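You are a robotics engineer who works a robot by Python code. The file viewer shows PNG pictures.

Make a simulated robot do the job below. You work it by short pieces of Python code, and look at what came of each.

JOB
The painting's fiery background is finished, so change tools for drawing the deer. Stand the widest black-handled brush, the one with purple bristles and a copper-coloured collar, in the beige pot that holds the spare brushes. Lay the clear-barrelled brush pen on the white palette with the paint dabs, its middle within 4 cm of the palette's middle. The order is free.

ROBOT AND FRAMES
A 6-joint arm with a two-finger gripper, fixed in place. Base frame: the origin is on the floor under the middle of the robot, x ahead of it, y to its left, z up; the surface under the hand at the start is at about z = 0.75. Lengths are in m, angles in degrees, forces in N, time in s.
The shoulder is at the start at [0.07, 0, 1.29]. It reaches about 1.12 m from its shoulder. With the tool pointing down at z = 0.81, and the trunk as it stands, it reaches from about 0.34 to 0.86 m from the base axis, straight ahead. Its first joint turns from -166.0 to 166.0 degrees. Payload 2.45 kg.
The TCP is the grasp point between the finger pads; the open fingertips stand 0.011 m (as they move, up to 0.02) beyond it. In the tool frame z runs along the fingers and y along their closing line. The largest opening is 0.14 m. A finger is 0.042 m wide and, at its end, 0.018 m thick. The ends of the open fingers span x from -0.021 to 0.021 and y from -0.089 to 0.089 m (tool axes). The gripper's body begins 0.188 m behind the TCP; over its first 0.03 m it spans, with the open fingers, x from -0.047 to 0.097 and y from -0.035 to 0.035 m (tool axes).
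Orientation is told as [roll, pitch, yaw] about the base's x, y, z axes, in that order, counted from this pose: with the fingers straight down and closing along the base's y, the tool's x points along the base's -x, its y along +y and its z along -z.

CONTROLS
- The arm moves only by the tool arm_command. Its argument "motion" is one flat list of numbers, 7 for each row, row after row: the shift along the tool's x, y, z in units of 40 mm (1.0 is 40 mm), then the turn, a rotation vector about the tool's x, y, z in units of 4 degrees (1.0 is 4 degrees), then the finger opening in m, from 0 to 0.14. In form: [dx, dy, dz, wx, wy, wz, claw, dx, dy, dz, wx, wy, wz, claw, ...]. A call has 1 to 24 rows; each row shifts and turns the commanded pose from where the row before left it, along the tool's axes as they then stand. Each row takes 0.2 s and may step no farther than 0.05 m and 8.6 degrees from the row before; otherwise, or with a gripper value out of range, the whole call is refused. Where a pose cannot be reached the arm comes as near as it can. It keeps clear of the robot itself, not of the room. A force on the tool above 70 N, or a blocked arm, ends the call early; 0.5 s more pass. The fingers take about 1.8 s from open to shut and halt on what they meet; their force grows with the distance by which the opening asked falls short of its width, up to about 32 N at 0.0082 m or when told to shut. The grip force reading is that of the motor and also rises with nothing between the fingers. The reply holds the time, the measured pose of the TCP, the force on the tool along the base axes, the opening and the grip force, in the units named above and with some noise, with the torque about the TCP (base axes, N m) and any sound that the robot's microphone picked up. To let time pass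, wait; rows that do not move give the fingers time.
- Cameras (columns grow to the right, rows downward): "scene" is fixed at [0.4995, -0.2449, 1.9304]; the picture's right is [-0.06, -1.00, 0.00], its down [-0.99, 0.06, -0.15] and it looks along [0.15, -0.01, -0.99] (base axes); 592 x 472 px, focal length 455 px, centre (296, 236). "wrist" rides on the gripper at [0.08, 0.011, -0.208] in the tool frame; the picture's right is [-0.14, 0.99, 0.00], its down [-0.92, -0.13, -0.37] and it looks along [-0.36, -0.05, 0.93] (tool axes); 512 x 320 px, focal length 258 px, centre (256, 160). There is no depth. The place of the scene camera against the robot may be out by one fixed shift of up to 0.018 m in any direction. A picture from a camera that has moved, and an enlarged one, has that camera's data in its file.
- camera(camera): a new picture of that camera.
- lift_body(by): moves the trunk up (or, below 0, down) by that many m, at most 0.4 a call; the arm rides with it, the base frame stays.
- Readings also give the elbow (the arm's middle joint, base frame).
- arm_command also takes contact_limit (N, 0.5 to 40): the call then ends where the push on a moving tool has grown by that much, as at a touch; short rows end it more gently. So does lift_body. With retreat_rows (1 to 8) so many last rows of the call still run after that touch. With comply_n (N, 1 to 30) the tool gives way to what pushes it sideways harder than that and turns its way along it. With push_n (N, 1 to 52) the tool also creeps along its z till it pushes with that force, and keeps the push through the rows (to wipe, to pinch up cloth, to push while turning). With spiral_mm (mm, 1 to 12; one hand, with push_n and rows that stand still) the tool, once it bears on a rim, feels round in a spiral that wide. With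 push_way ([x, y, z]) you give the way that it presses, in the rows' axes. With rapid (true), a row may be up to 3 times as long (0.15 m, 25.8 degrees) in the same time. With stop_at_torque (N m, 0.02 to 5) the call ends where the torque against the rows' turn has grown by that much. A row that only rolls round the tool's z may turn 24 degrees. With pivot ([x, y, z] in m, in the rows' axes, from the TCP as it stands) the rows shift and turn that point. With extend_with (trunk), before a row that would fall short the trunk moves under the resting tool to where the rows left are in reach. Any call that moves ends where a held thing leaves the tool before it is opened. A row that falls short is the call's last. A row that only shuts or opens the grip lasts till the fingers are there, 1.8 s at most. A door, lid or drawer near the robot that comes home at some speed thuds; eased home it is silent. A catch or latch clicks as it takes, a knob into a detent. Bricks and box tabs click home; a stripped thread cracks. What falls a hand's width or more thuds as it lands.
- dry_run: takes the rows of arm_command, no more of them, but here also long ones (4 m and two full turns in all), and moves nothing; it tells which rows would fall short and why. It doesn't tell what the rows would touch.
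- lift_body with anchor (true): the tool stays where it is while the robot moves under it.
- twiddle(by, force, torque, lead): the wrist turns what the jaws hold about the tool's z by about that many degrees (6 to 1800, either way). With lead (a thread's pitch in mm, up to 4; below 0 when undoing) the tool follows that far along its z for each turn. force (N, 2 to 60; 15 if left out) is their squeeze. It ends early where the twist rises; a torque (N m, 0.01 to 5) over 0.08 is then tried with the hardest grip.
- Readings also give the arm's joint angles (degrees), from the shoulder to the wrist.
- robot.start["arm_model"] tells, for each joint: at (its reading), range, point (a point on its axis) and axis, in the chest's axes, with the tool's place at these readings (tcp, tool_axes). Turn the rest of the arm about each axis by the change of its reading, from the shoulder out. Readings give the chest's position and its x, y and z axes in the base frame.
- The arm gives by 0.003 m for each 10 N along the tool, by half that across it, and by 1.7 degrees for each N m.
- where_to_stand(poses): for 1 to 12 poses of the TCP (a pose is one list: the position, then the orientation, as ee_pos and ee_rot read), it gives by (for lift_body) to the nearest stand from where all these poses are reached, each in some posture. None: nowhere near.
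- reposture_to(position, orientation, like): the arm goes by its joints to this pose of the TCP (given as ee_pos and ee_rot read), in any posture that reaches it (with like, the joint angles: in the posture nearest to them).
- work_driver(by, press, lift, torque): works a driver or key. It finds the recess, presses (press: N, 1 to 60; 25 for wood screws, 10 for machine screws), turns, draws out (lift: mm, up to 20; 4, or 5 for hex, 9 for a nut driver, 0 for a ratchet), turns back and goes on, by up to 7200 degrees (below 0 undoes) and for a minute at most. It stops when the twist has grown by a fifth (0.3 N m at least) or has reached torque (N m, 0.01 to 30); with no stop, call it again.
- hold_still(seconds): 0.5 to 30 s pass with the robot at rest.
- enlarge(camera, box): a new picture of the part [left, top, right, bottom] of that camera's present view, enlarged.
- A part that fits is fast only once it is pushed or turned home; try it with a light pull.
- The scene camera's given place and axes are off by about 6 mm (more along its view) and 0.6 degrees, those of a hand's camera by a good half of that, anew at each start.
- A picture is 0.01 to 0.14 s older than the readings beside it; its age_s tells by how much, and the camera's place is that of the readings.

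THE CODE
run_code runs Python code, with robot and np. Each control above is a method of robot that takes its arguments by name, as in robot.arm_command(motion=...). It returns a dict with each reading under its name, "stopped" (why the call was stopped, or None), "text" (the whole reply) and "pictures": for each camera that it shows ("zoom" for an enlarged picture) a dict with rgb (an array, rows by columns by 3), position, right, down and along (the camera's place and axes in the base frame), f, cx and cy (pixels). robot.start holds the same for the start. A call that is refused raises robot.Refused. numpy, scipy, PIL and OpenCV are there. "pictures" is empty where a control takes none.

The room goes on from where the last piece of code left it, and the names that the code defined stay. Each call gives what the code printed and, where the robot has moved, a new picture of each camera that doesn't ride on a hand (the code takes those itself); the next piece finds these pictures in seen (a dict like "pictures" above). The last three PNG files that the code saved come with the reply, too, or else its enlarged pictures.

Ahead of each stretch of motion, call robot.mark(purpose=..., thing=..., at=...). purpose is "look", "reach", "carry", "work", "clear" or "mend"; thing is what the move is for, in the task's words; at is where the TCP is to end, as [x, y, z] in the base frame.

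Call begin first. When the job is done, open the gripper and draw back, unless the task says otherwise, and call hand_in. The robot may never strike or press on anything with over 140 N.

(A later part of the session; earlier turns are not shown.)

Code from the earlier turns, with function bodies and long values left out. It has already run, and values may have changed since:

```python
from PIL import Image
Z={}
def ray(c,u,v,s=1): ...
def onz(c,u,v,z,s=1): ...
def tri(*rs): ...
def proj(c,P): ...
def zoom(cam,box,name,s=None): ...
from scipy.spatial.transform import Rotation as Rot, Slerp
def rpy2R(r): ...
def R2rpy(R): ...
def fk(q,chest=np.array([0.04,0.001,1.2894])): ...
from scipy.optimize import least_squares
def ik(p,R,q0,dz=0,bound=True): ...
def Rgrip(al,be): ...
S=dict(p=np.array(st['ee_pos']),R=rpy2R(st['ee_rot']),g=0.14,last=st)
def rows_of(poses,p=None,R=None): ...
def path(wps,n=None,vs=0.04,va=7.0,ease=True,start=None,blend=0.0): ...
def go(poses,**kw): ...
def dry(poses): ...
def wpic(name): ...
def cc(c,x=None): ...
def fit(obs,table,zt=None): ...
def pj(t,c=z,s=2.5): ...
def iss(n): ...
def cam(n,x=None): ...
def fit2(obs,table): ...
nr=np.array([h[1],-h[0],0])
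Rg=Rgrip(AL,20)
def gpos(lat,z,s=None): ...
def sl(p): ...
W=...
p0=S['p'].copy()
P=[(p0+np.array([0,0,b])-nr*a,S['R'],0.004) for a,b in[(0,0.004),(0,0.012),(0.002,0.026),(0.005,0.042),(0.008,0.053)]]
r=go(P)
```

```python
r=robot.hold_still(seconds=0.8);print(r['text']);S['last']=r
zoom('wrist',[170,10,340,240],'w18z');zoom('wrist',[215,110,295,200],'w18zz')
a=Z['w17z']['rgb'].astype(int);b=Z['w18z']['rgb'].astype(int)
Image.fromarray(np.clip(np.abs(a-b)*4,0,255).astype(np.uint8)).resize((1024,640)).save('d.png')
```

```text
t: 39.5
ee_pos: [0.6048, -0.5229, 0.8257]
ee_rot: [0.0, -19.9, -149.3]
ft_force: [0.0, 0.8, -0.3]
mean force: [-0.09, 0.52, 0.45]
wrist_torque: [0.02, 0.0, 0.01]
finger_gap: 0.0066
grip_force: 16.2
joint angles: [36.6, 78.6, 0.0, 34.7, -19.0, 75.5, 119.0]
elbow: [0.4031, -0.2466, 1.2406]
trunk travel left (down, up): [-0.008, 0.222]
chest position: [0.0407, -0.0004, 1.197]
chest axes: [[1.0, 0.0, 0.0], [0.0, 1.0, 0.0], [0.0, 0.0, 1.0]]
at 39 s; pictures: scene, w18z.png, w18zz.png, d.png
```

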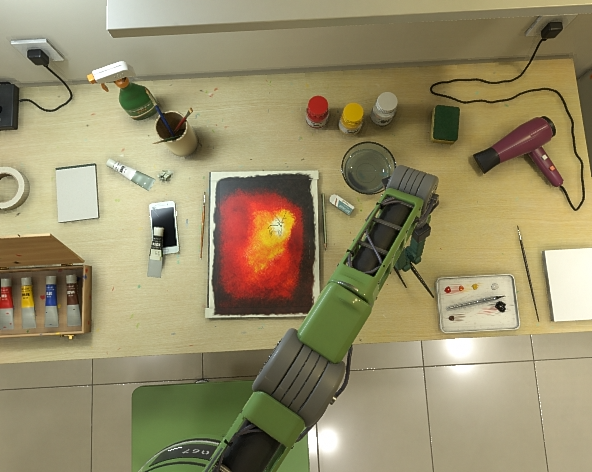

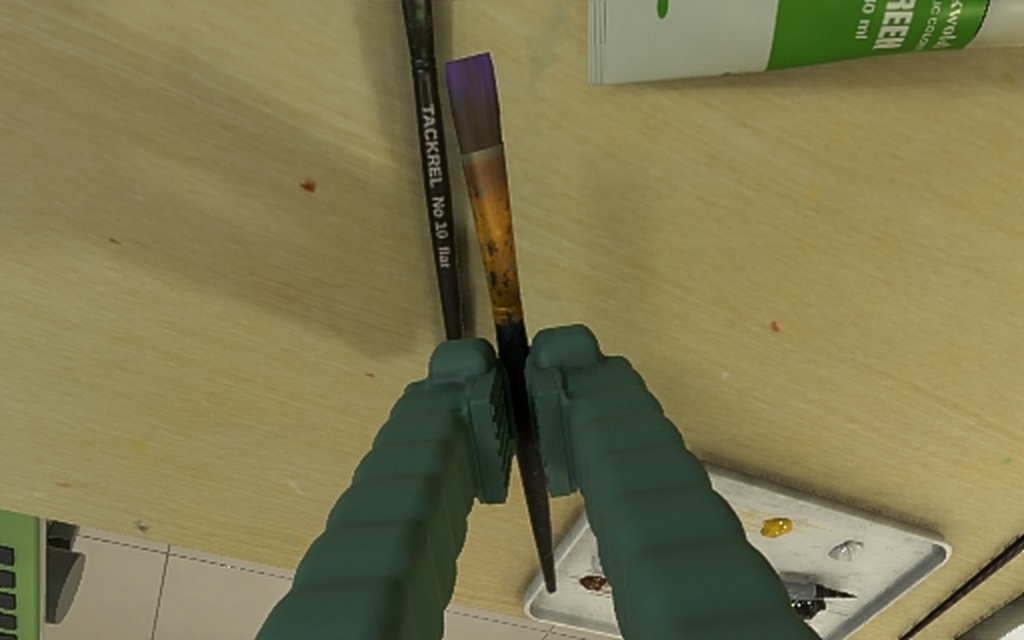

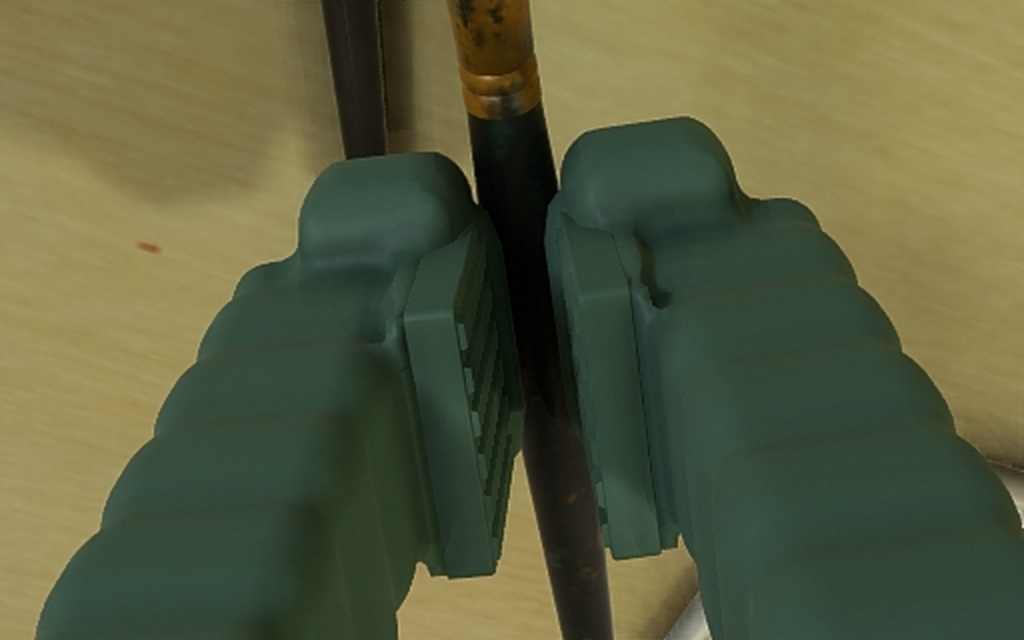

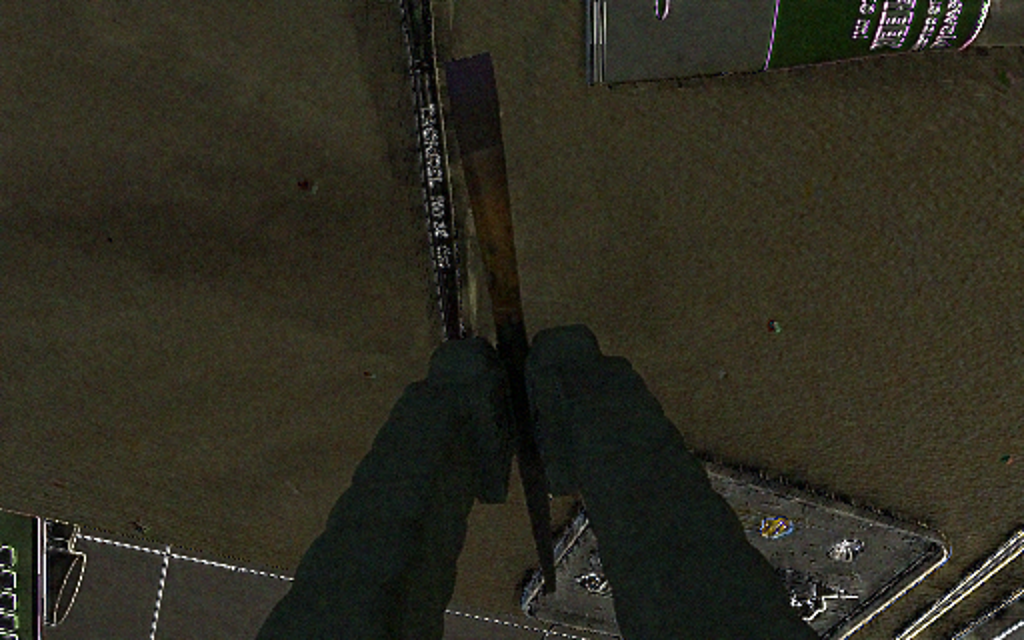

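```python
Rt=rpy2R(S['last']['ee_rot']);pt=np.array(S['last']['ee_pos'])
pT,e=tri(ray(cam('s17'),863,823,2),ray(cam('w17z'),551,588,2));print('tail',pT,e,Rt.T@(pT-pt))
def onL(o,d,A,L):
    w=o-A;b=w@d;disc=b*b-(w@w-L*L);return [o+d*(-b+s*np.sqrt(disc)) for s in(-1,1)]
for q in onL(*ray(cam('w17z'),468,57,2),pT,0.213): print('tip',q,Rt.T@(q-pt))
for q in onL(*ray(cam('w17z'),510,321,2),pT,0.138): print('ring',q,Rt.T@(q-pt))
def Rup(psi,pd): return Rgrip(psi+180,90-pd)@Rot.from_euler('z',180,degrees=True).as_matrix()
view=np.array([0.85,-0.20,1.005]);Rv=Rup(33,22)
mid=np.array([0.66,-0.44,0.92]);Rm=Slerp([0,1],Rot.from_matrix([S['R'],Rv]))(0.28).as_matrix()
P=path([(mid,Rm,0.004),(view,Rv,0.004)],vs=0.032,va=6,blend=2.0);print(len(P))
q=S['last']['joint angles'];tt=Rt.T@(pT-pt)
for p,R,g in P:
    q,e=ik(p,R,q,-0.092);print(p,np.round(q),round(e,3),'tail z',round((p+R@tt)[2],3))
dry(P)
```

```text
tail [ 0.508  -0.5812  0.8094] [np.float64(5.397243463359047e-05), np.float64(5.397243463360737e-05)] [-0.1007  0.0007  0.0538]
tip [ 0.6915 -0.4732  0.805 ] [ 0.1011  0.0015 -0.0145]
tip [ 0.6678 -0.4823  0.7092] [ 0.1101 -0.0028  0.084 ]
ring [ 0.6271 -0.5114  0.8073] [0.0298 0.0015 0.0088]
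ring [ 0.5521 -0.5494  0.6826] [-0.0066 -0.0041  0.1546]
17
[ 0.6109 -0.5168  0.8323] [ 37.  77.   0.  37. -17.  74. 118.] 0.0 tail z 0.813
[ 0.62   -0.5025  0.8486] [ 37.  72.   0.  43. -14.  71. 117.] 0.0 tail z 0.821
[ 0.6321 -0.4835  0.8703] [ 37.  67.   0.  50.  -8.  67. 115.] 0.0 tail z 0.832
[ 0.6449 -0.4642  0.8905] [ 38.  63.   0.  55.  -3.  64. 112.] 0.0 tail z 0.841
[ 0.6588 -0.4441  0.9076] [ 38.  59.   0.  59.   3.  61. 109.] 0.0 tail z 0.849
[ 0.674  -0.4234  0.9218] [ 39.  56.   0.  63.  10.  58. 105.] 0.0 tail z 0.853
[ 0.6902 -0.4019  0.9329] [ 39.  54.   0.  67.  17.  56. 100.] 0.0 tail z 0.855
[ 0.7076 -0.3798  0.9413] [39. 53.  0. 70. 25. 53. 95.] 0.0 tail z 0.856
[ 0.7252 -0.3576  0.9492] [39. 52.  0. 73. 33. 51. 89.] 0.0 tail z 0.856
[ 0.7428 -0.3354  0.957 ] [39. 51.  0. 75. 41. 50. 83.] 0.0 tail z 0.858
[ 0.7604 -0.3132  0.9649] [39. 51.  0. 78. 50. 50. 76.] 0.0 tail z 0.86
[ 0.7779 -0.291   0.9728] [38. 51.  0. 80. 59. 50. 69.] 0.0 tail z 0.864
[ 0.7955 -0.2688  0.9806] [38. 52.  0. 82. 68. 51. 62.] 0.0 tail z 0.869
[ 0.8131 -0.2466  0.9885] [37. 53.  0. 83. 76. 53. 55.] 0.0 tail z 0.875
[ 0.8307 -0.2244  0.9964] [36. 54.  0. 84. 84. 55. 49.] 0.0 tail z 0.882
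[ 0.8438 -0.2078  1.0022] [35. 56.  0. 84. 90. 58. 45.] 0.0 tail z 0.888
[ 0.85  -0.2    1.005] [34. 56.  0. 84. 93. 59. 43.] 0.0 tail z 0.891
every row is in reach
at 39 s; pictures: scene
```

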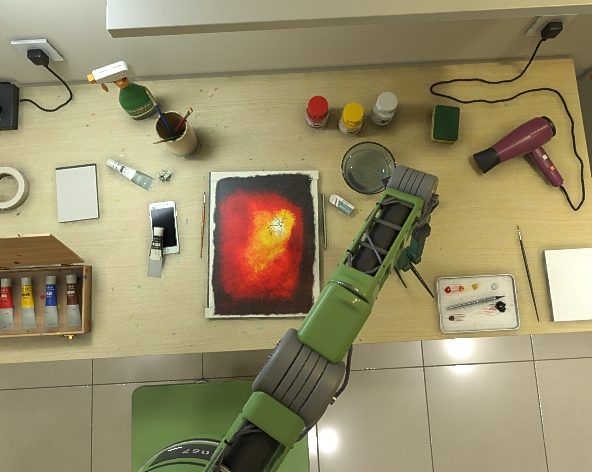

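```python
TT=Rt.T@(pT-pt);TP=np.array([0.1011,0.0015,-0.0145])
Rv=Rup(33,19)
P=path([(mid,Rm,0.004),(view,Rv,0.004)],n=20,vs=0.032,va=6,blend=2.0)
r=go(P)
z=wpic('w19');zoom('wrist',[110,70,250,210],'w19z');zoom('scene',[140,85,220,165],'s19',2)
```

```text
t: 43.9
ee_pos: [0.8484, -0.2011, 1.0071]
ee_rot: [0.2, 71.2, -146.9]
ft_force: [0.3, 0.7, -0.5]
wrist_torque: [-0.01, -0.03, 0.01]
finger_gap: 0.0059
grip_force: 15.7
joint angles: [34.9, 56.5, 0.0, 84.9, 95.1, 61.7, 40.9]
elbow: [0.3744, -0.211, 1.3859]
joints allow a turn about the tool's z of: [130.0, -210.0]
trunk travel left (down, up): [0.0, 0.23]
chest position: [0.0402, -0.0004, 1.1895]
chest axes: [[1.0, 0.0, -0.0001], [0.0, 1.0, 0.0], [0.0001, 0.0, 1.0]]
stopped: None | err mm [-1.6 -1.1  2.1] deg 0.23
at 44 s; pictures: scene, w19.png, w19z.png, s19.png
```

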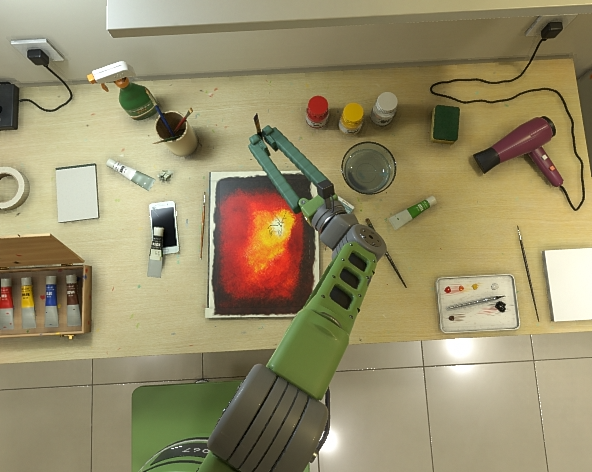

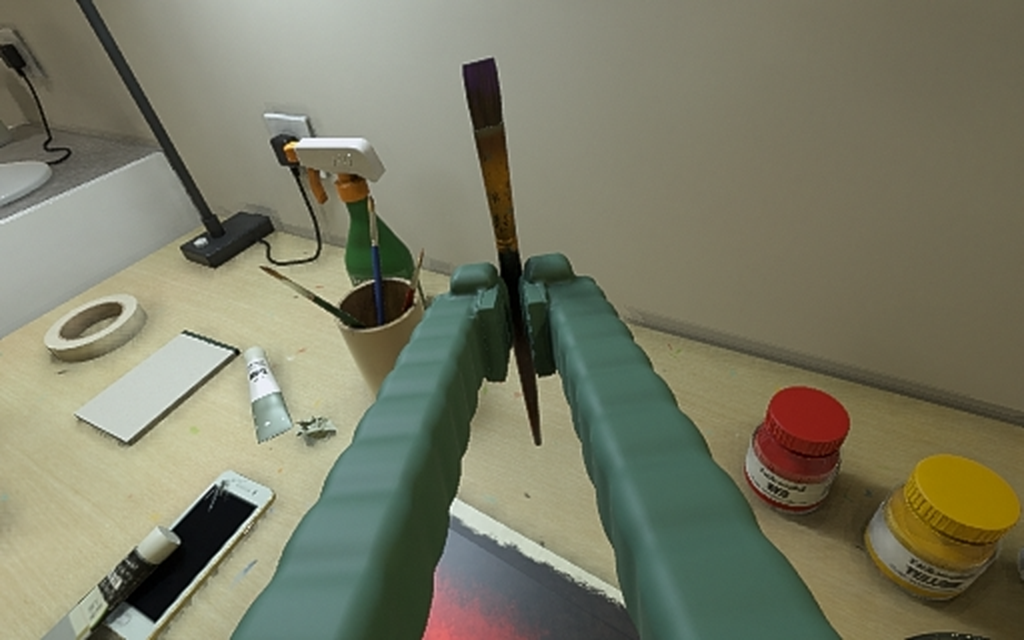

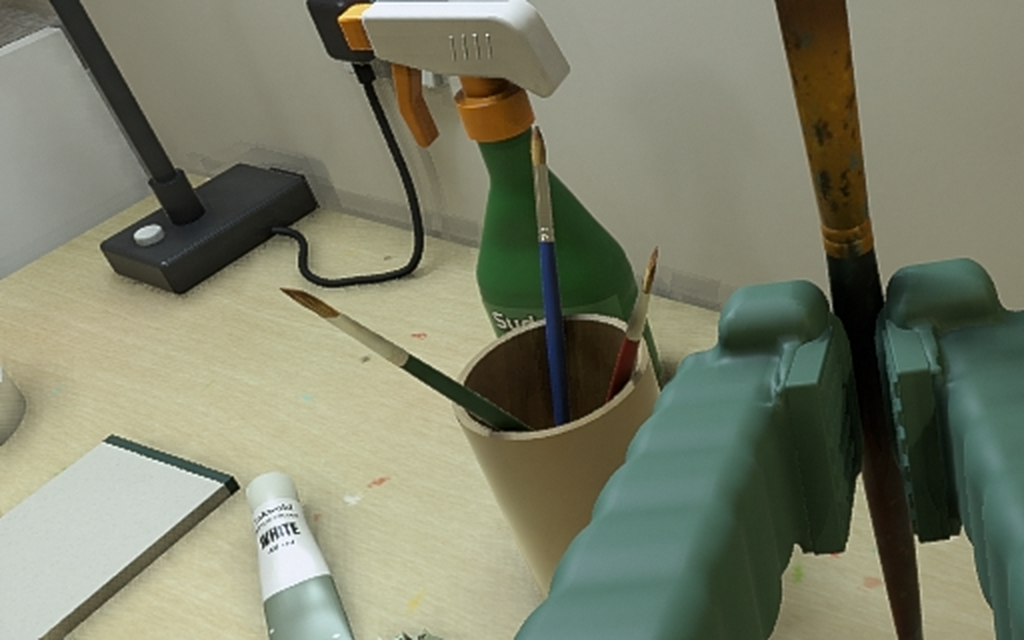

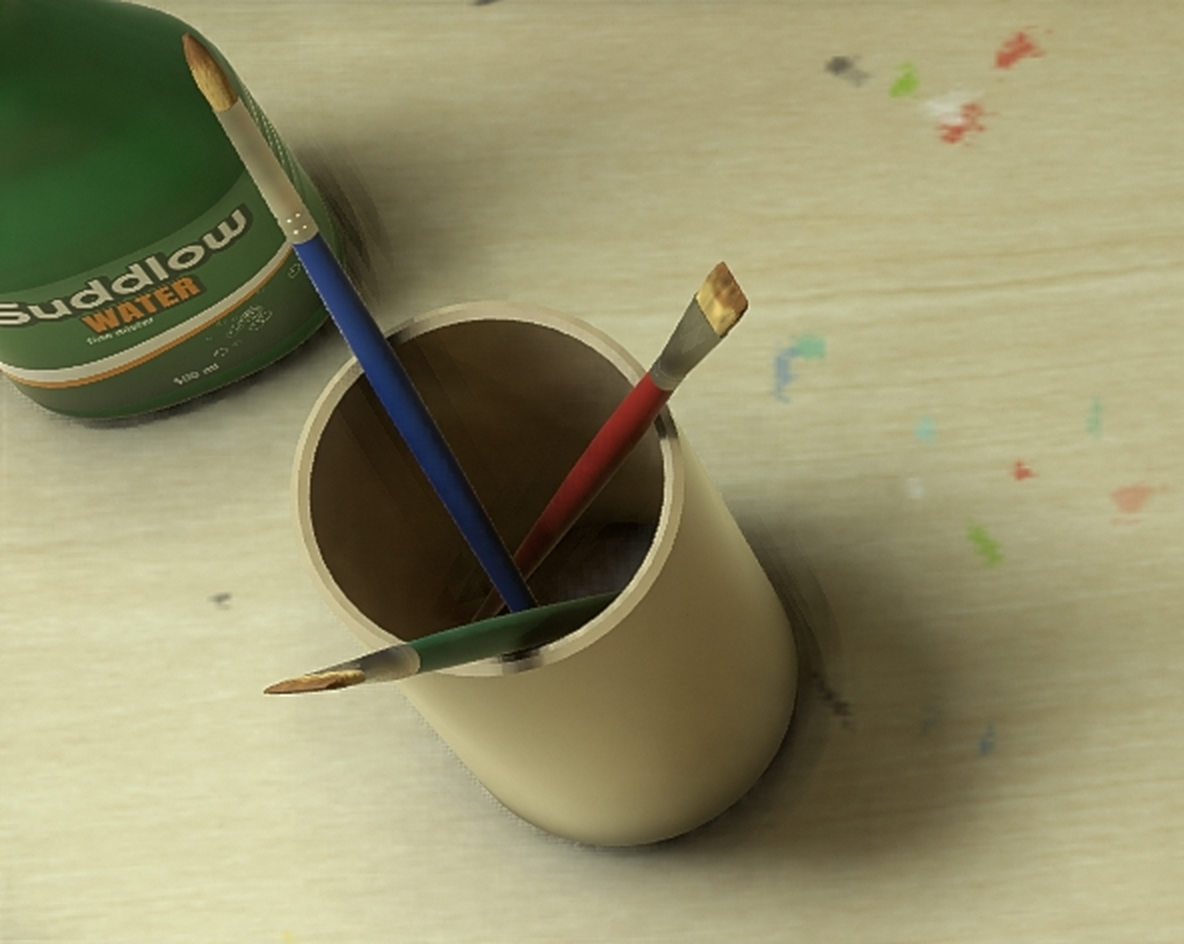

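```python
cs,cw=cam('s19'),cam('w19z')
B={}
for k,(a,b) in dict(blue_t=((190,37),(537,127)),blue_f=((304,237),(546,240)),red_t=((735,283),(657,248)),red_f=((660,383),(631,339)),green_t=((265,691),(281,289)),green_f=((417,657),(404,361))).items():
    B[k],e=tri(ray(cs,*a,2),ray(cw,*b,2));print(k,B[k],np.round(e,4))
rs=[(293,480),(330,385),(400,324),(490,301),(570,315),(640,365),(684,470),(668,545),(610,625),(540,665),(470,675),(360,625),(310,550)]
rw=[(453,400),(470,365),(510,334),(580,314),(620,322),(630,395),(590,421),(530,438),(480,432)]
def f(x): return [np.linalg.norm(onz(c,u,v,x[2],2)[:2]-x[:2])-x[3] for c,L in((cs,rs),(cw,rw)) for u,v in L]
s=least_squares(f,[.957,.033,.863,.04]);print('rim',s.x,np.round(np.array(s.fun)*1000,1));POT=s.x
print('inner r',[np.linalg.norm(onz(cs,u,v,POT[2],2)[:2]-POT[:2]) for u,v in[(310,490),(490,320),(664,480)]])
LN={}
for k in('blue','red','green'):
    t,fe=B[k+'_t'],B[k+'_f'];d=(fe-t)/np.linalg.norm(fe-t);LN[k]=(t,d)
    for zz in(POT[2],0.82,0.79,0.758):
        p=t+d*(zz-t[2])/d[2];q=p[:2]-POT[:2];print(k,round(zz,3),np.round(q*1000,1),'r',round(np.linalg.norm(q)*1000),'az',round(np.degrees(np.arctan2(q[1],q[0]))))
zoom('scene',[235,105,295,165],'s19b',2);zoom('wrist',[170,10,340,240],'w19b')
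```

```text
blue_t [1.0207 0.0691 0.9384] [0.0001 0.0001]
blue_f [0.9973 0.0592 0.8987] [0.0001 0.0001]
red_t [ 0.9666 -0.0355  0.9341] [0.0009 0.0009]
red_f [ 0.967  -0.0089  0.8866] [0.0003 0.0003]
green_t [0.8807 0.051  0.9534] [0.0001 0.0001]
green_f [0.9006 0.0338 0.9136] [0.0009 0.0009]
rim [0.9564 0.0318 0.8652 0.0402] [ 0.4  0.3  0.5  0.3  0.2  0.   0.3 -0.5 -0.3  0.3  0.6 -1.  -1.3  1.2
 -0.1 -0.2  0.4 -1.2  0.4 -0.4 -0.1  0.3]
inner r [np.float64(0.036954687193635066), np.float64(0.03631948232326583), np.float64(0.03624077226157136)]
blue 0.865 [21.2 19.1] r 28 az 42
blue 0.82 [-5.5  7.8] r 10 az 125
blue 0.79 [-23.2   0.4] r 23 az 179
blue 0.758 [-42.1  -7.6] r 43 az -170
red 0.865 [ 10.8 -28.7] r 31 az -69
red 0.82 [11.2 -3.4] r 12 az -17
red 0.79 [11.5 13.4] r 18 az 49
red 0.758 [11.8 31.4] r 33 az 69
green 0.865 [-31.8 -19. ] r 37 az -149
green 0.82 [ -9.3 -38.7] r 40 az -104
green 0.79 [  5.6 -51.7] r 52 az -84
green 0.758 [ 21.6 -65.5] r 69 az -72
at 44 s; pictures: s19b.png, w19b.png
```

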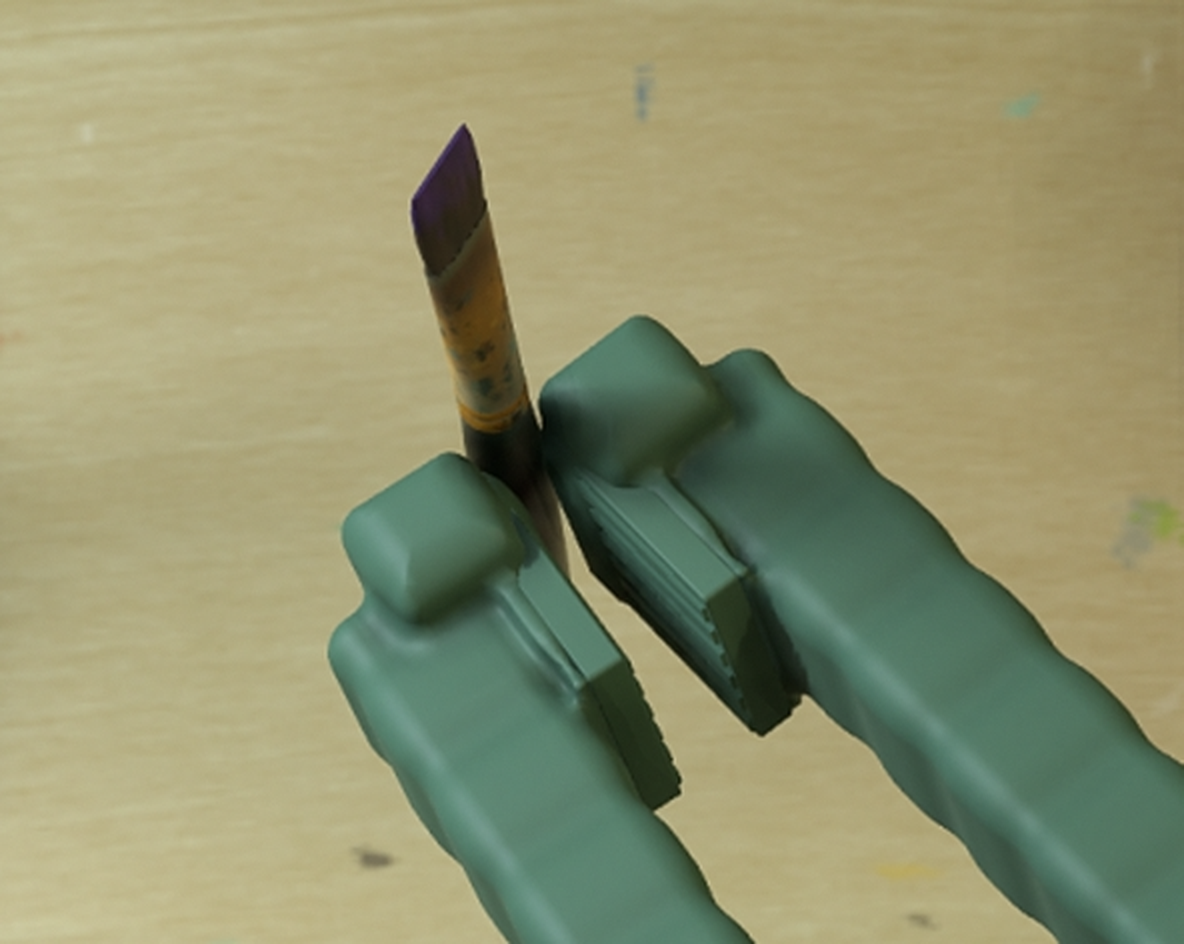

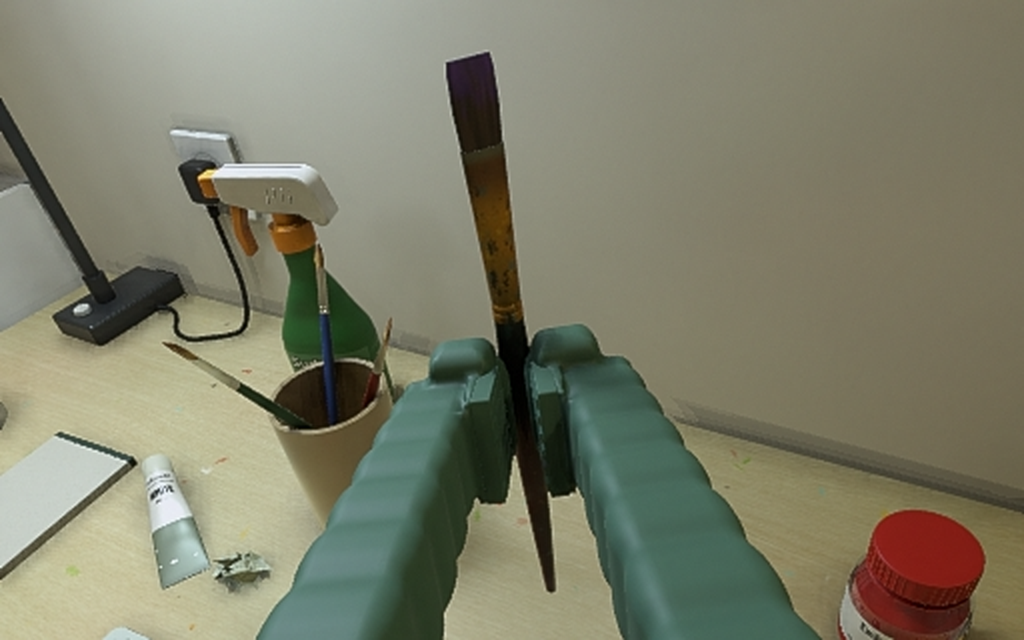

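```python
def plane(c,a,b):
    o,d1=ray(c,*a,2);_,d2=ray(c,*b,2);n=np.cross(d1,d2);return o,n/np.linalg.norm(n)
for k,(sa,sb,wa,wb) in dict(green=((265,691),(590,607),(281,289),(515,426)),blue=((190,37),(522,602),(537,127),(561,420)),red=((735,283),(520,565),(657,248),(616,390))).items():
    o1,n1=plane(cs,sa,sb);o2,n2=plane(cw,wa,wb);d=np.cross(n1,n2);print(k,'plane angle',np.degrees(np.arcsin(np.linalg.norm(d))));d/=np.linalg.norm(d);d*=-np.sign(d[2]);t=B[k+'_t']
    LN[k+'2']=(t,d)
    for zz in(POT[2],0.82,0.79,0.758):
        p=t+d*(zz-t[2])/d[2];q=p[:2]-POT[:2];print('  ',round(zz,3),np.round(q*1000,1),'r',round(np.linalg.norm(q)*1000),'az',round(np.degrees(np.arctan2(q[1],q[0]))),'len',round(np.linalg.norm(p-t),3))
for uv in[(480,634),(520,624),(560,614)]: print(uv,(onz(cs,*uv,POT[2],2)[:2]-POT[:2])*1000)
for uv in[(470,400),(490,412),(510,423)]: print(uv,(onz(cw,*uv,POT[2],2)[:2]-POT[:2])*1000)
z=zoom('scene',[155,105,200,150],'s19c',2);im=z['rgb']/255
Image.fromarray((np.clip(im*1.6,0,1)**0.55*255).astype(np.uint8)).resize((1184,944),Image.LANCZOS).save('s19c.png')
z=zoom('wrist',[150,120,225,180],'w19c',2);im=z['rgb']/255
Image.fromarray((np.clip(im*1.6,0,1)**0.6*255).astype(np.uint8)).resize((1024,640),Image.LANCZOS).save('w19c.png')
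```

```text
green plane angle 19.792501631945743
   0.865 [-31.1  -3.3] r 31 az -174 len 0.101
   0.82 [ -8.2 -14.8] r 17 az -119 len 0.153
   0.79 [  7.  -22.4] r 23 az -73 len 0.188
   0.758 [ 23.2 -30.6] r 38 az -53 len 0.225
blue plane angle 19.47527666620635
   0.865 [20.9 18. ] r 28 az 41 len 0.087
   0.82 [-5.9  6.2] r 9 az 134 len 0.141
   0.79 [-23.7  -1.7] r 24 az -176 len 0.177
   0.758 [-42.7 -10.1] r 44 az -167 len 0.215
red plane angle 59.20237964071265
   0.865 [ 10.2 -27.4] r 29 az -70 len 0.08
   0.82 [10.1 -1.3] r 10 az -7 len 0.132
   0.79 [10.1 16.1] r 19 az 58 len 0.167
   0.758 [10.1 34.6] r 36 az 74 len 0.203
(480, 634) [-31.8561   2.3035]
(520, 624) [-30.1809  -5.9596]
(560, 614) [-28.5047 -14.2273]
(470, 400) [-27.1505  21.4577]
(490, 412) [-29.5734   7.7105]
(510, 423) [-31.4594  -5.1649]
at 44 s; pictures: s19c.png, w19c.png
```

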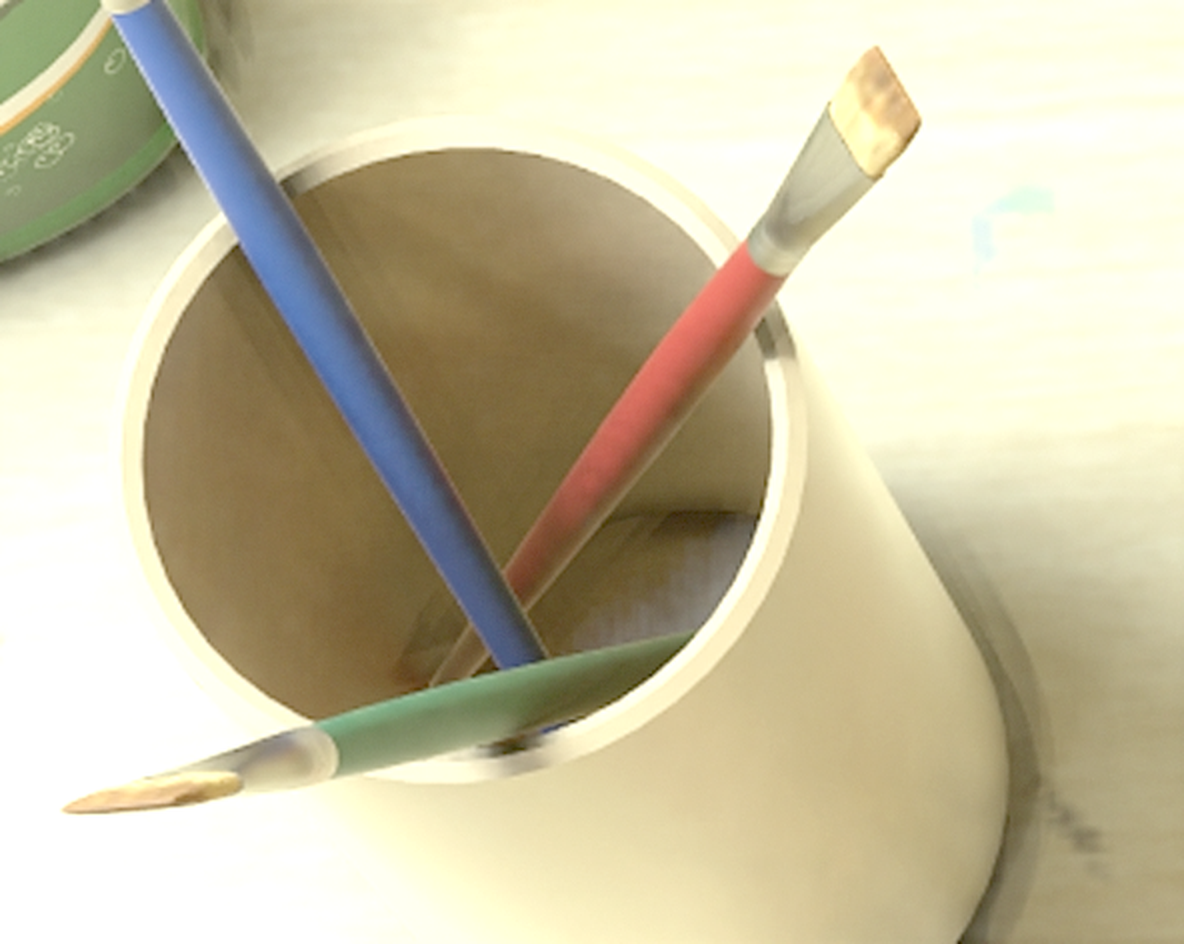

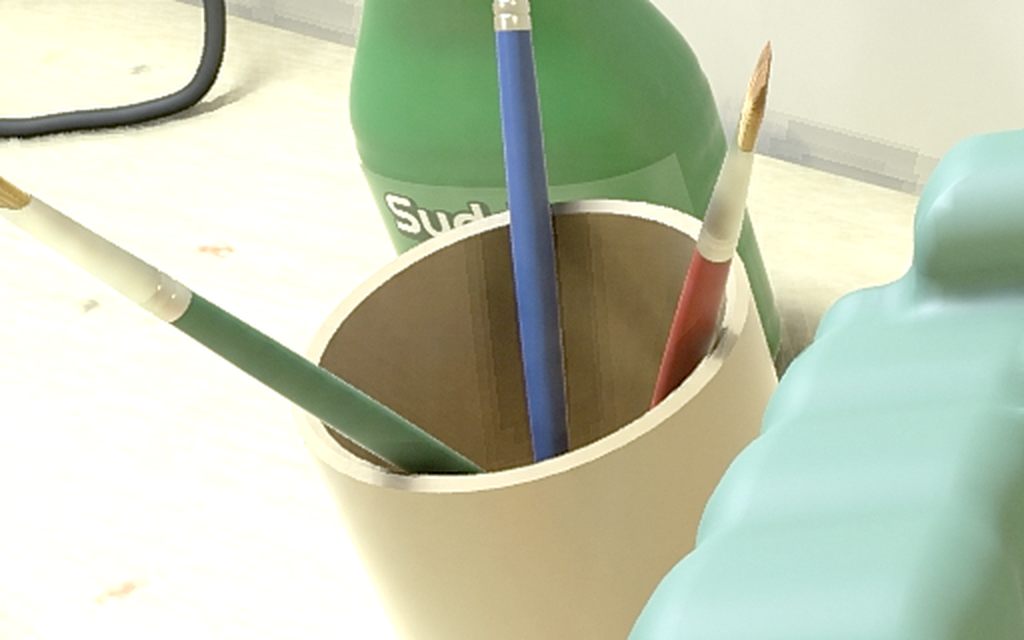

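```python
from scipy.optimize import differential_evolution
C=np.array([POT[0],POT[1],0])
def rod(tip,rim,n=60):
    rim=np.array([POT[0]+rim[0],POT[1]+rim[1],POT[2]]);d=(rim-tip);d/=np.linalg.norm(d);L=(0.762-tip[2])/d[2]
    s=np.linspace(0,L,n);return tip+s[:,None]*d,np.interp(s/L,[0,.3,.45,1],[.004,.0035,.0042,.002])
RODS=[rod(B['green_t'],(-.0311,-.0035)),rod(B['blue_t'],(.023,.020)),rod(B['red_t'],(.0105,-.029))]
for R_,_ in RODS: print((R_[-1]-C)[:2]*1000)
RP=np.vstack([r_[0] for r_ in RODS]);RR=np.concatenate([r_[1] for r_ in RODS])
aa=np.linspace(0,2*np.pi,72,endpoint=False);RIM=np.c_[POT[0]+.0383*np.cos(aa),POT[1]+.0383*np.sin(aa),np.full(72,POT[2]-.002)]
ua=(TP-TT)/np.linalg.norm(TP-TT);BE=np.degrees(np.arctan2(-ua[2],ua[0]))
def pose(tx,ty,tz,lam,phi,psi):
    R=Rot.from_rotvec(np.radians(lam)*np.array([-np.sin(np.radians(phi)),np.cos(np.radians(phi)),0])).as_matrix()@Rup(psi,BE)
    return np.array([POT[0]+tx,POT[1]+ty,tz])-R@TT,R
def clear(p,R,g=0.014,det=False):
    Q=(np.vstack([RP,RIM])-p)@R;rr=np.r_[RR,np.full(72,.002)]
    w=Q-TT;s=np.clip(w@ua,0,.213);db=np.linalg.norm(w-s[:,None]*ua,axis=1)-np.interp(s,[0,.05,.1,.14,.213],[.0024,.0039,.0052,.0045,.006])-rr
    def box(hx,hy,z0,z1):
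        q=np.c_[np.abs(Q[:,0])-hx,np.abs(Q[:,1])-hy,np.maximum(z0-Q[:,2],Q[:,2]-z1)]
        return np.linalg.norm(np.maximum(q,0),axis=1)+np.minimum(q.max(1),0)-rr
    df=np.minimum(box(.019,g/2+.015,0,.016)-.004,box(.012,g/2+.024+.08*np.maximum(-Q[:,2],0),-.19,0)-.003)
    t=p+R@TT;dw=.0363-.0024-np.linalg.norm(t[:2]-POT[:2])
    if det: return {k:np.round(1000*np.array([v[i*60:(i+1)*60].min() for i in range(3)]+[v[180:].min()]),1) for k,v in(('brush g,b,r,rim',db),('fingers',df))},round(dw*1000,1)
    return min(db.min(),df.min(),dw)
for tz in(0.764,0.772,0.78,0.79):
  for lm in(12,20,26):
    s=differential_evolution(lambda x:-clear(*pose(x[0],x[1],tz,*x[2:])),[(-.035,.035),(-.035,.035),(0,lm),(-170,-80),(35,56)],seed=1,maxiter=50,popsize=12,tol=1e-3,polish=False)
    p,R=pose(s.x[0],s.x[1],tz,*s.x[2:]);q,e=ik(p,R,[17,75,0,60,100,60,45],-.1)
    print(tz,lm,np.round(s.x[:2]*1000,1),np.round(s.x[2:],1),round(-s.fun*1000,1),p,np.round(q),round(e,3),clear(p,R,det=True))
```

```text
[ 21.067  -30.0882]
[-35.283   -4.3597]
[10.9251 28.3913]
0.764 12 [ -8.6 -27.8] [  12.  -108.6   42.2] 4.8 [ 0.9261 -0.0299  0.8708] [ 22.  82.   0.  62. 106.  69.  40.] 0.0 ({'brush g,b,r,rim': array([13.1, 29. , 20.2,  4.8]), 'fingers': array([22.7, 57.3, 16.5,  5. ])}, np.float64(4.8))
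0.764 20 [ -9.6 -20. ] [  20.  -118.9   36.2] 11.8 [ 0.9132 -0.0314  0.8641] [ 21.  85.   0.  68. 118.  76.  32.] 0.0 ({'brush g,b,r,rim': array([13.8, 22.3, 33.2, 11.8]), 'fingers': array([26.4, 60. , 32.1, 12.5])}, np.float64(11.8))
0.764 26 [ -8.9 -14.8] [  26.  -142.3   37.3] 16.6 [ 0.8947 -0.0228  0.857 ] [ 21.  90.   0.  65. 122.  84.  21.] 0.0 ({'brush g,b,r,rim': array([16.6, 16.6, 36.3, 16.7]), 'fingers': array([31.1, 61.5, 46.3, 22.3])}, np.float64(16.6))
0.772 12 [-13.6 -26.6] [  12.  -119.1   37.4] 4.0 [ 0.9163 -0.0257  0.8787] [ 21.  78.   0.  72. 114.  69.  32.] 0.0 ({'brush g,b,r,rim': array([14.6, 24.5, 27.1,  4. ]), 'fingers': array([21.3, 62.3, 20.1,  8.7])}, np.float64(4.0))
0.772 20 [-11.9 -20.2] [  20.  -115.9   37.8] 10.5 [ 0.913  -0.033   0.8722] [ 22.  84.   0.  66. 116.  76.  35.] 0.0 ({'brush g,b,r,rim': array([13.3, 20.2, 32.3, 10.5]), 'fingers': array([28. , 65.7, 30.2, 14.5])}, np.float64(10.5))
0.772 26 [-11.4 -14.7] [  26.  -136.9   37. ] 15.3 [ 0.895  -0.026   0.8651] [ 21.  89.   0.  67. 122.  84.  24.] 0.0 ({'brush g,b,r,rim': array([15.3, 15.3, 34.6, 15.3]), 'fingers': array([32.2, 67.4, 45.4, 23. ])}, np.float64(15.3))
0.78 12 [ -6.7 -29.8] [  12.  -103.3   36.2] 3.3 [ 0.9289 -0.0309  0.8873] [ 20.  77.   0.  71. 113.  66.  37.] 0.0 ({'brush g,b,r,rim': array([10.6, 30. , 14.8,  3.3]), 'fingers': array([23.9, 62.6, 10.7,  5.3])}, np.float64(3.3))
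0.78 20 [-11.9 -21.7] [  20.  -116.6   36.8] 9.2 [ 0.9123 -0.034   0.8802] [ 22.  83.   0.  69. 117.  76.  34.] 0.0 ({'brush g,b,r,rim': array([12. , 20.3, 31.1,  9.2]), 'fingers': array([28.6, 70.2, 29. , 15.4])}, np.float64(9.2))
0.78 26 [-13.7 -14.9] [  26.  -133.1   35. ] 13.7 [ 0.8946 -0.028   0.8733] [ 21.  87.   0.  70. 124.  84.  24.] 0.0 ({'brush g,b,r,rim': array([14. , 13.7, 32.9, 13.7]), 'fingers': array([32.3, 72.8, 45. , 23.3])}, np.float64(13.7))
0.79 12 [-11.5 -25.1] [   0.  -154.    37.1] 4.0 [ 0.9296 -0.004   0.9026] [ 17.  69.   0.  78. 111.  55.  33.] 0.0 ({'brush g,b,r,rim': array([ 4. , 23.4, 13.4,  4. ]), 'fingers': array([ 5. , 54.7,  4.2, 10.3])}, np.float64(6.3))
0.79 20 [-21.1 -15.9] [  20.  -142.4   35.9] 7.5 [ 0.8901 -0.0172  0.8894] [ 20.  80.   0.  78. 122.  79.  19.] 0.0 ({'brush g,b,r,rim': array([14.6, 12.7, 35.2,  7.5]), 'fingers': array([25.1, 78.2, 43.3, 22.8])}, np.float64(7.5))
0.79 26 [-15.5 -16.2] [  26.  -132.    35.9] 11.5 [ 0.8936 -0.0301  0.8833] [ 21.  86.   0.  71. 123.  84.  25.] 0.0 ({'brush g,b,r,rim': array([12.2, 13.8, 31.2, 11.5]), 'fingers': array([33.4, 79.7, 44.3, 25.3])}, np.float64(11.5))
at 44 s; pictures: none, as the robot has not moved
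```

```python
clear0=clear
def clear(p,R,g=0.014,det=False):
    t=p+R@TT;d=R@ua;q=t+d*(POT[2]-t[2])/d[2];dr=.0363-.0052-np.linalg.norm(q[:2]-POT[:2])
    if det: return clear0(p,R,g,True),round(dr*1000,1)
    return min(clear0(p,R,g),dr)
for tz in(0.764,0.775,0.785,0.795):
  for lm in(10,18,26):
    s=differential_evolution(lambda x:-clear(*pose(x[0],x[1],tz,*x[2:])),[(-.035,.035),(-.035,.035),(0,lm),(-170,-80),(35,56)],seed=1,maxiter=70,popsize=14,tol=1e-3,polish=False)
    p,R=pose(s.x[0],s.x[1],tz,*s.x[2:]);q,e=ik(p,R,[17,75,0,60,100,60,45],-.1)
    print(tz,lm,np.round(s.x[:2]*1000,1),np.round(s.x[2:],1),round(-s.fun*1000,1),p,np.round(q),round(e,3),clear(p,R,det=True))
```

```text
0.764 10 [-26.2 -22.5] [  0.1 -84.4  42.1] -3.5 [ 0.9158 -0.0028  0.8766] [ 18.  72.   0.  74. 104.  58.  34.] 0.0 (({'brush g,b,r,rim': array([ 6.5, 15.7, 27.4, -3.4]), 'fingers': array([-1.3, 51.4, 13.5, -3.5])}, np.float64(-0.6)), np.float64(-3.5))
0.764 18 [-23.8 -24.9] [   0.1 -113.4   47.7] -3.5 [ 0.9195 -0.0066  0.8766] [20. 76.  0. 65. 95. 62. 41.] 0.0 (({'brush g,b,r,rim': array([ 7.9, 18.8, 24.9, -3.3]), 'fingers': array([ 2.5, 52. ,  9.8, -3.5])}, np.float64(-0.5)), np.float64(-3.5))
0.764 26 [-27.3 -21.1] [  0.1 -80.8  39.6] -3.5 [ 0.9143 -0.0009  0.8766] [ 18.  71.   0.  77. 109.  57.  32.] 0.0 (({'brush g,b,r,rim': array([ 5.8, 14.1, 28.5, -3.4]), 'fingers': array([-3. , 51.1, 15.2, -3.5])}, np.float64(-0.6)), np.float64(-3.5))
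0.775 10 [-22.7 -23.7] [   0.  -140.5   47.6] -1.7 [ 0.9206 -0.0052  0.8876] [20. 75.  0. 66. 95. 61. 42.] 0.0 (({'brush g,b,r,rim': array([ 6.5, 18.3, 24.1, -1.3]), 'fingers': array([ 3.8, 55.6, 10.6, -1.7])}, np.float64(1.1)), np.float64(-1.7))
0.775 18 [-22.6 -23.7] [   0.  -153.7   47.5] -1.7 [ 0.9206 -0.0052  0.8876] [20. 74.  0. 66. 95. 61. 42.] 0.0 (({'brush g,b,r,rim': array([ 6.5, 18.3, 24.1, -1.3]), 'fingers': array([ 3.8, 55.6, 10.6, -1.7])}, np.float64(1.1)), np.float64(-1.7))
0.775 26 [-24.3 -21.4] [   0.3 -110.8   42.4] -1.7 [ 0.9177 -0.0023  0.8875] [ 18.  72.   0.  74. 104.  59.  36.] 0.0 (({'brush g,b,r,rim': array([ 5.4, 15.7, 25.9, -1.2]), 'fingers': array([ 0.7, 55.1, 13.7, -1.7])}, np.float64(1.5)), np.float64(-1.7))
0.785 10 [-12.1 -24.6] [   0.  -157.7   39.4] 3.6 [ 0.9294 -0.004   0.8976] [ 18.  70.   0.  75. 107.  56.  35.] 0.0 (({'brush g,b,r,rim': array([ 3.6, 22.6, 13.8,  4.2]), 'fingers': array([ 3.6, 52.9,  3.6,  5.3])}, np.float64(6.5)), np.float64(3.6))
0.785 18 [-12.2 -24.5] [  0.  -85.7  39.6] 3.6 [ 0.9294 -0.0041  0.8976] [ 18.  70.   0.  75. 107.  56.  35.] 0.0 (({'brush g,b,r,rim': array([ 3.6, 22.6, 13.9,  4.2]), 'fingers': array([ 3.6, 53. ,  3.6,  5.3])}, np.float64(6.5)), np.float64(3.6))
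0.785 26 [-12.3 -24.5] [   0.  -133.6   39.9] 3.6 [ 0.9293 -0.0041  0.8976] [ 18.  70.   0.  75. 106.  56.  35.] 0.0 (({'brush g,b,r,rim': array([ 3.6, 22.5, 14. ,  4.2]), 'fingers': array([ 3.7, 53.1,  3.7,  5.3])}, np.float64(6.5)), np.float64(3.6))
0.795 10 [-11.5 -24.7] [  0.  -94.2  43. ] 3.8 [ 0.9308 -0.0051  0.9076] [ 18.  71.   0.  71. 101.  58.  40.] 0.0 (({'brush g,b,r,rim': array([ 3.8, 23.4, 13.4,  4.6]), 'fingers': array([ 8.3, 58.2,  3.8, 15.3])}, np.float64(6.7)), np.float64(3.8))
0.795 18 [ 14.4 -18.9] [  18.  -164.    41.2] 4.6 [ 0.9237 -0.0082  0.8968] [ 19.  80.   0.  70. 116.  73.  19.] 0.0 (({'brush g,b,r,rim': array([ 4.6, 25.4,  4.6,  5.5]), 'fingers': array([ 5.9, 54.1,  9. ,  5.3])}, np.float64(10.1)), np.float64(4.6))
0.795 26 [ 13.6 -15.2] [  19.3 -158.4   40.1] 4.9 [ 0.9215 -0.0082  0.8953] [ 19.  81.   0.  70. 118.  75.  19.] 0.0 (({'brush g,b,r,rim': array([ 4.9, 22.5,  4.9,  5.7]), 'fingers': array([ 5. , 54.6, 11.3,  4.9])}, np.float64(13.5)), np.float64(4.9))
at 44 s; pictures: none, as the robot has not moved
```

```python
for tz in(0.766,0.776,0.784):
  for ph in((-80,10),(10,100),(100,190)):
    s=differential_evolution(lambda x:-clear(*pose(x[0],x[1],tz,*x[2:]),g=0.012),[(-.035,.035),(-.035,.035),(0,28),ph,(30,58)],seed=2,maxiter=70,popsize=14,tol=1e-3,polish=False)
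    p,R=pose(s.x[0],s.x[1],tz,*s.x[2:]);q,e=ik(p,R,[17,75,0,60,100,60,45],-.1)
    print(tz,np.round(s.x[:2]*1000,1),np.round(s.x[2:],1),round(-s.fun*1000,1),p,np.round(q),round(e,3),clear(p,R,g=.012,det=True))
```

```text
0.766 [-22.1 -26.8] [  0.7 -13.5  52.4] -3.2 [ 0.9237 -0.0097  0.8787] [21. 79.  0. 56. 88. 65. 49.] 0.0 (({'brush g,b,r,rim': array([ 8.8, 21.2, 22. , -2.9]), 'fingers': array([ 6.9, 53.1,  6.8, -3.2])}, np.float64(-0.8)), np.float64(-3.2))
0.766 [-23.4 -28.7] [ 1.6 37.8 52.6] -3.1 [ 0.9237 -0.0093  0.8791] [20. 79.  0. 56. 86. 64. 50.] 0.0 (({'brush g,b,r,rim': array([ 9.4, 22.5, 22.2, -2.8]), 'fingers': array([ 6.4, 53.4,  6.9, -3.1])}, np.float64(-3.1)), np.float64(-3.1))
0.766 [-17.4 -29.4] [  0.8 150.3  57.5] -3.2 [ 0.927  -0.0123  0.8786] [21. 85.  0. 44. 82. 70. 54.] 0.0 (({'brush g,b,r,rim': array([ 9.4, 25. , 19.6, -2.9]), 'fingers': array([ 9.8, 53.4,  4.3, -3.2])}, np.float64(-0.3)), np.float64(-3.2))
0.776 [-23.6 -26.2] [ 2.3  9.7 51.8] -1.4 [ 0.9252 -0.0078  0.8891] [20. 77.  0. 57. 87. 64. 51.] 0.0 (({'brush g,b,r,rim': array([ 7.9, 20.6, 21.5, -1. ]), 'fingers': array([ 7.8, 56.1,  7. , -1.4])}, np.float64(-1.4)), np.float64(-1.4))
0.776 [-25.  -15.6] [28.  37.6 43.9] 1.1 [0.9611 0.0374 0.8842] [ 9. 70.  0. 53. 55. 44. 92.] 0.0 (({'brush g,b,r,rim': array([ 6.1,  1.1,  8.4, 11.5]), 'fingers': array([1.2, 1.1, 1.1, 7.4])}, np.float64(4.5)), np.float64(12.8))
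0.776 [-19.4 -29.1] [  2.3 101.3  53.6] -1.4 [ 0.9245 -0.0075  0.889 ] [20. 78.  0. 56. 86. 64. 48.] 0.0 (({'brush g,b,r,rim': array([ 8.4, 24.4, 21.4, -1. ]), 'fingers': array([ 7.4, 56.1,  8.3, -1.4])}, np.float64(-1.1)), np.float64(-1.4))
0.784 [-17.7 -24.1] [ 2.9 10.  42.6] 4.0 [ 0.9302 -0.0033  0.8973] [18. 71.  0. 71. 99. 56. 43.] 0.0 (({'brush g,b,r,rim': array([ 4. , 20.5, 15.6,  4.5]), 'fingers': array([ 4.2, 53.3,  4. ,  4.4])}, np.float64(4.0)), np.float64(4.0))
0.784 [-25.8 -13.3] [27.6 36.5 44.8] 4.9 [0.9606 0.0381 0.8924] [10. 70.  0. 52. 55. 46. 92.] 0.0 (({'brush g,b,r,rim': array([ 5.6,  4.9, 11.7, 14.9]), 'fingers': array([4.9, 5. , 4.9, 8.8])}, np.float64(4.9)), np.float64(16.5))
0.784 [-11.4 -26.4] [  1.6 100.   42.1] 4.1 [ 0.9301 -0.0034  0.8968] [ 18.  71.   0.  73. 103.  56.  37.] 0.0 (({'brush g,b,r,rim': array([ 4.1, 24.3, 13.5,  4.6]), 'fingers': array([ 4.2, 52.4,  4.1,  4.1])}, np.float64(5.1)), np.float64(4.1))
at 44 s; pictures: none, as the robot has not moved
```

```python
pF,RF=pose(-0.0140,-0.0243,0.784,0.0,0,41);print(pF)
for dz in(0,.02,.04,.06,.08,.1): print(dz,round(clear(pF+[0,0,dz],RF,g=.012)*1000,1))
hov=pF+[0,0,0.100]
P=path([(hov+[-0.008,-0.018,0.006],RF,0.004),(hov,RF,0.004)],n=11,vs=0.03,va=5,blend=0.5)
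dry(P+[(pF,RF,0.004)])
robot.mark(purpose='carry',thing='widest black-handled brush',at=pF.tolist())
r=go(P)
z=wpic('w20');zoom('wrist',[200,170,340,310],'w20z');zoom('scene',[140,85,220,165],'s20',2)
```

```text
[ 0.9279 -0.0042  0.8966]
0 3.0
0.02 3.0
0.04 3.0
0.06 3.0
0.08 3.1
0.1 3.1
every row is in reach
t: 46.4
ee_pos: [0.927, -0.0047, 1.0007]
ee_rot: [-0.4, 71.4, -139.7]
ft_force: [0.7, -0.1, 0.3]
wrist_torque: [-0.01, 0.02, 0.01]
finger_gap: 0.0059
grip_force: 16.1
joint angles: [17.9, 59.3, 0.0, 79.9, 101.5, 55.7, 42.6]
elbow: [0.4285, -0.1148, 1.3668]
joints allow a turn about the tool's z of: [130.0, -210.0]
trunk travel left (down, up): [0.0, 0.23]
chest position: [0.0403, -0.0003, 1.1895]
chest axes: [[1.0, -0.0001, -0.0002], [0.0001, 1.0, -0.0001], [0.0002, 0.0001, 1.0]]
stopped: None | err mm [-0.9 -0.5  4.1] deg 0.36
at 46 s; pictures: scene, w20.png, w20z.png, s20.png
```

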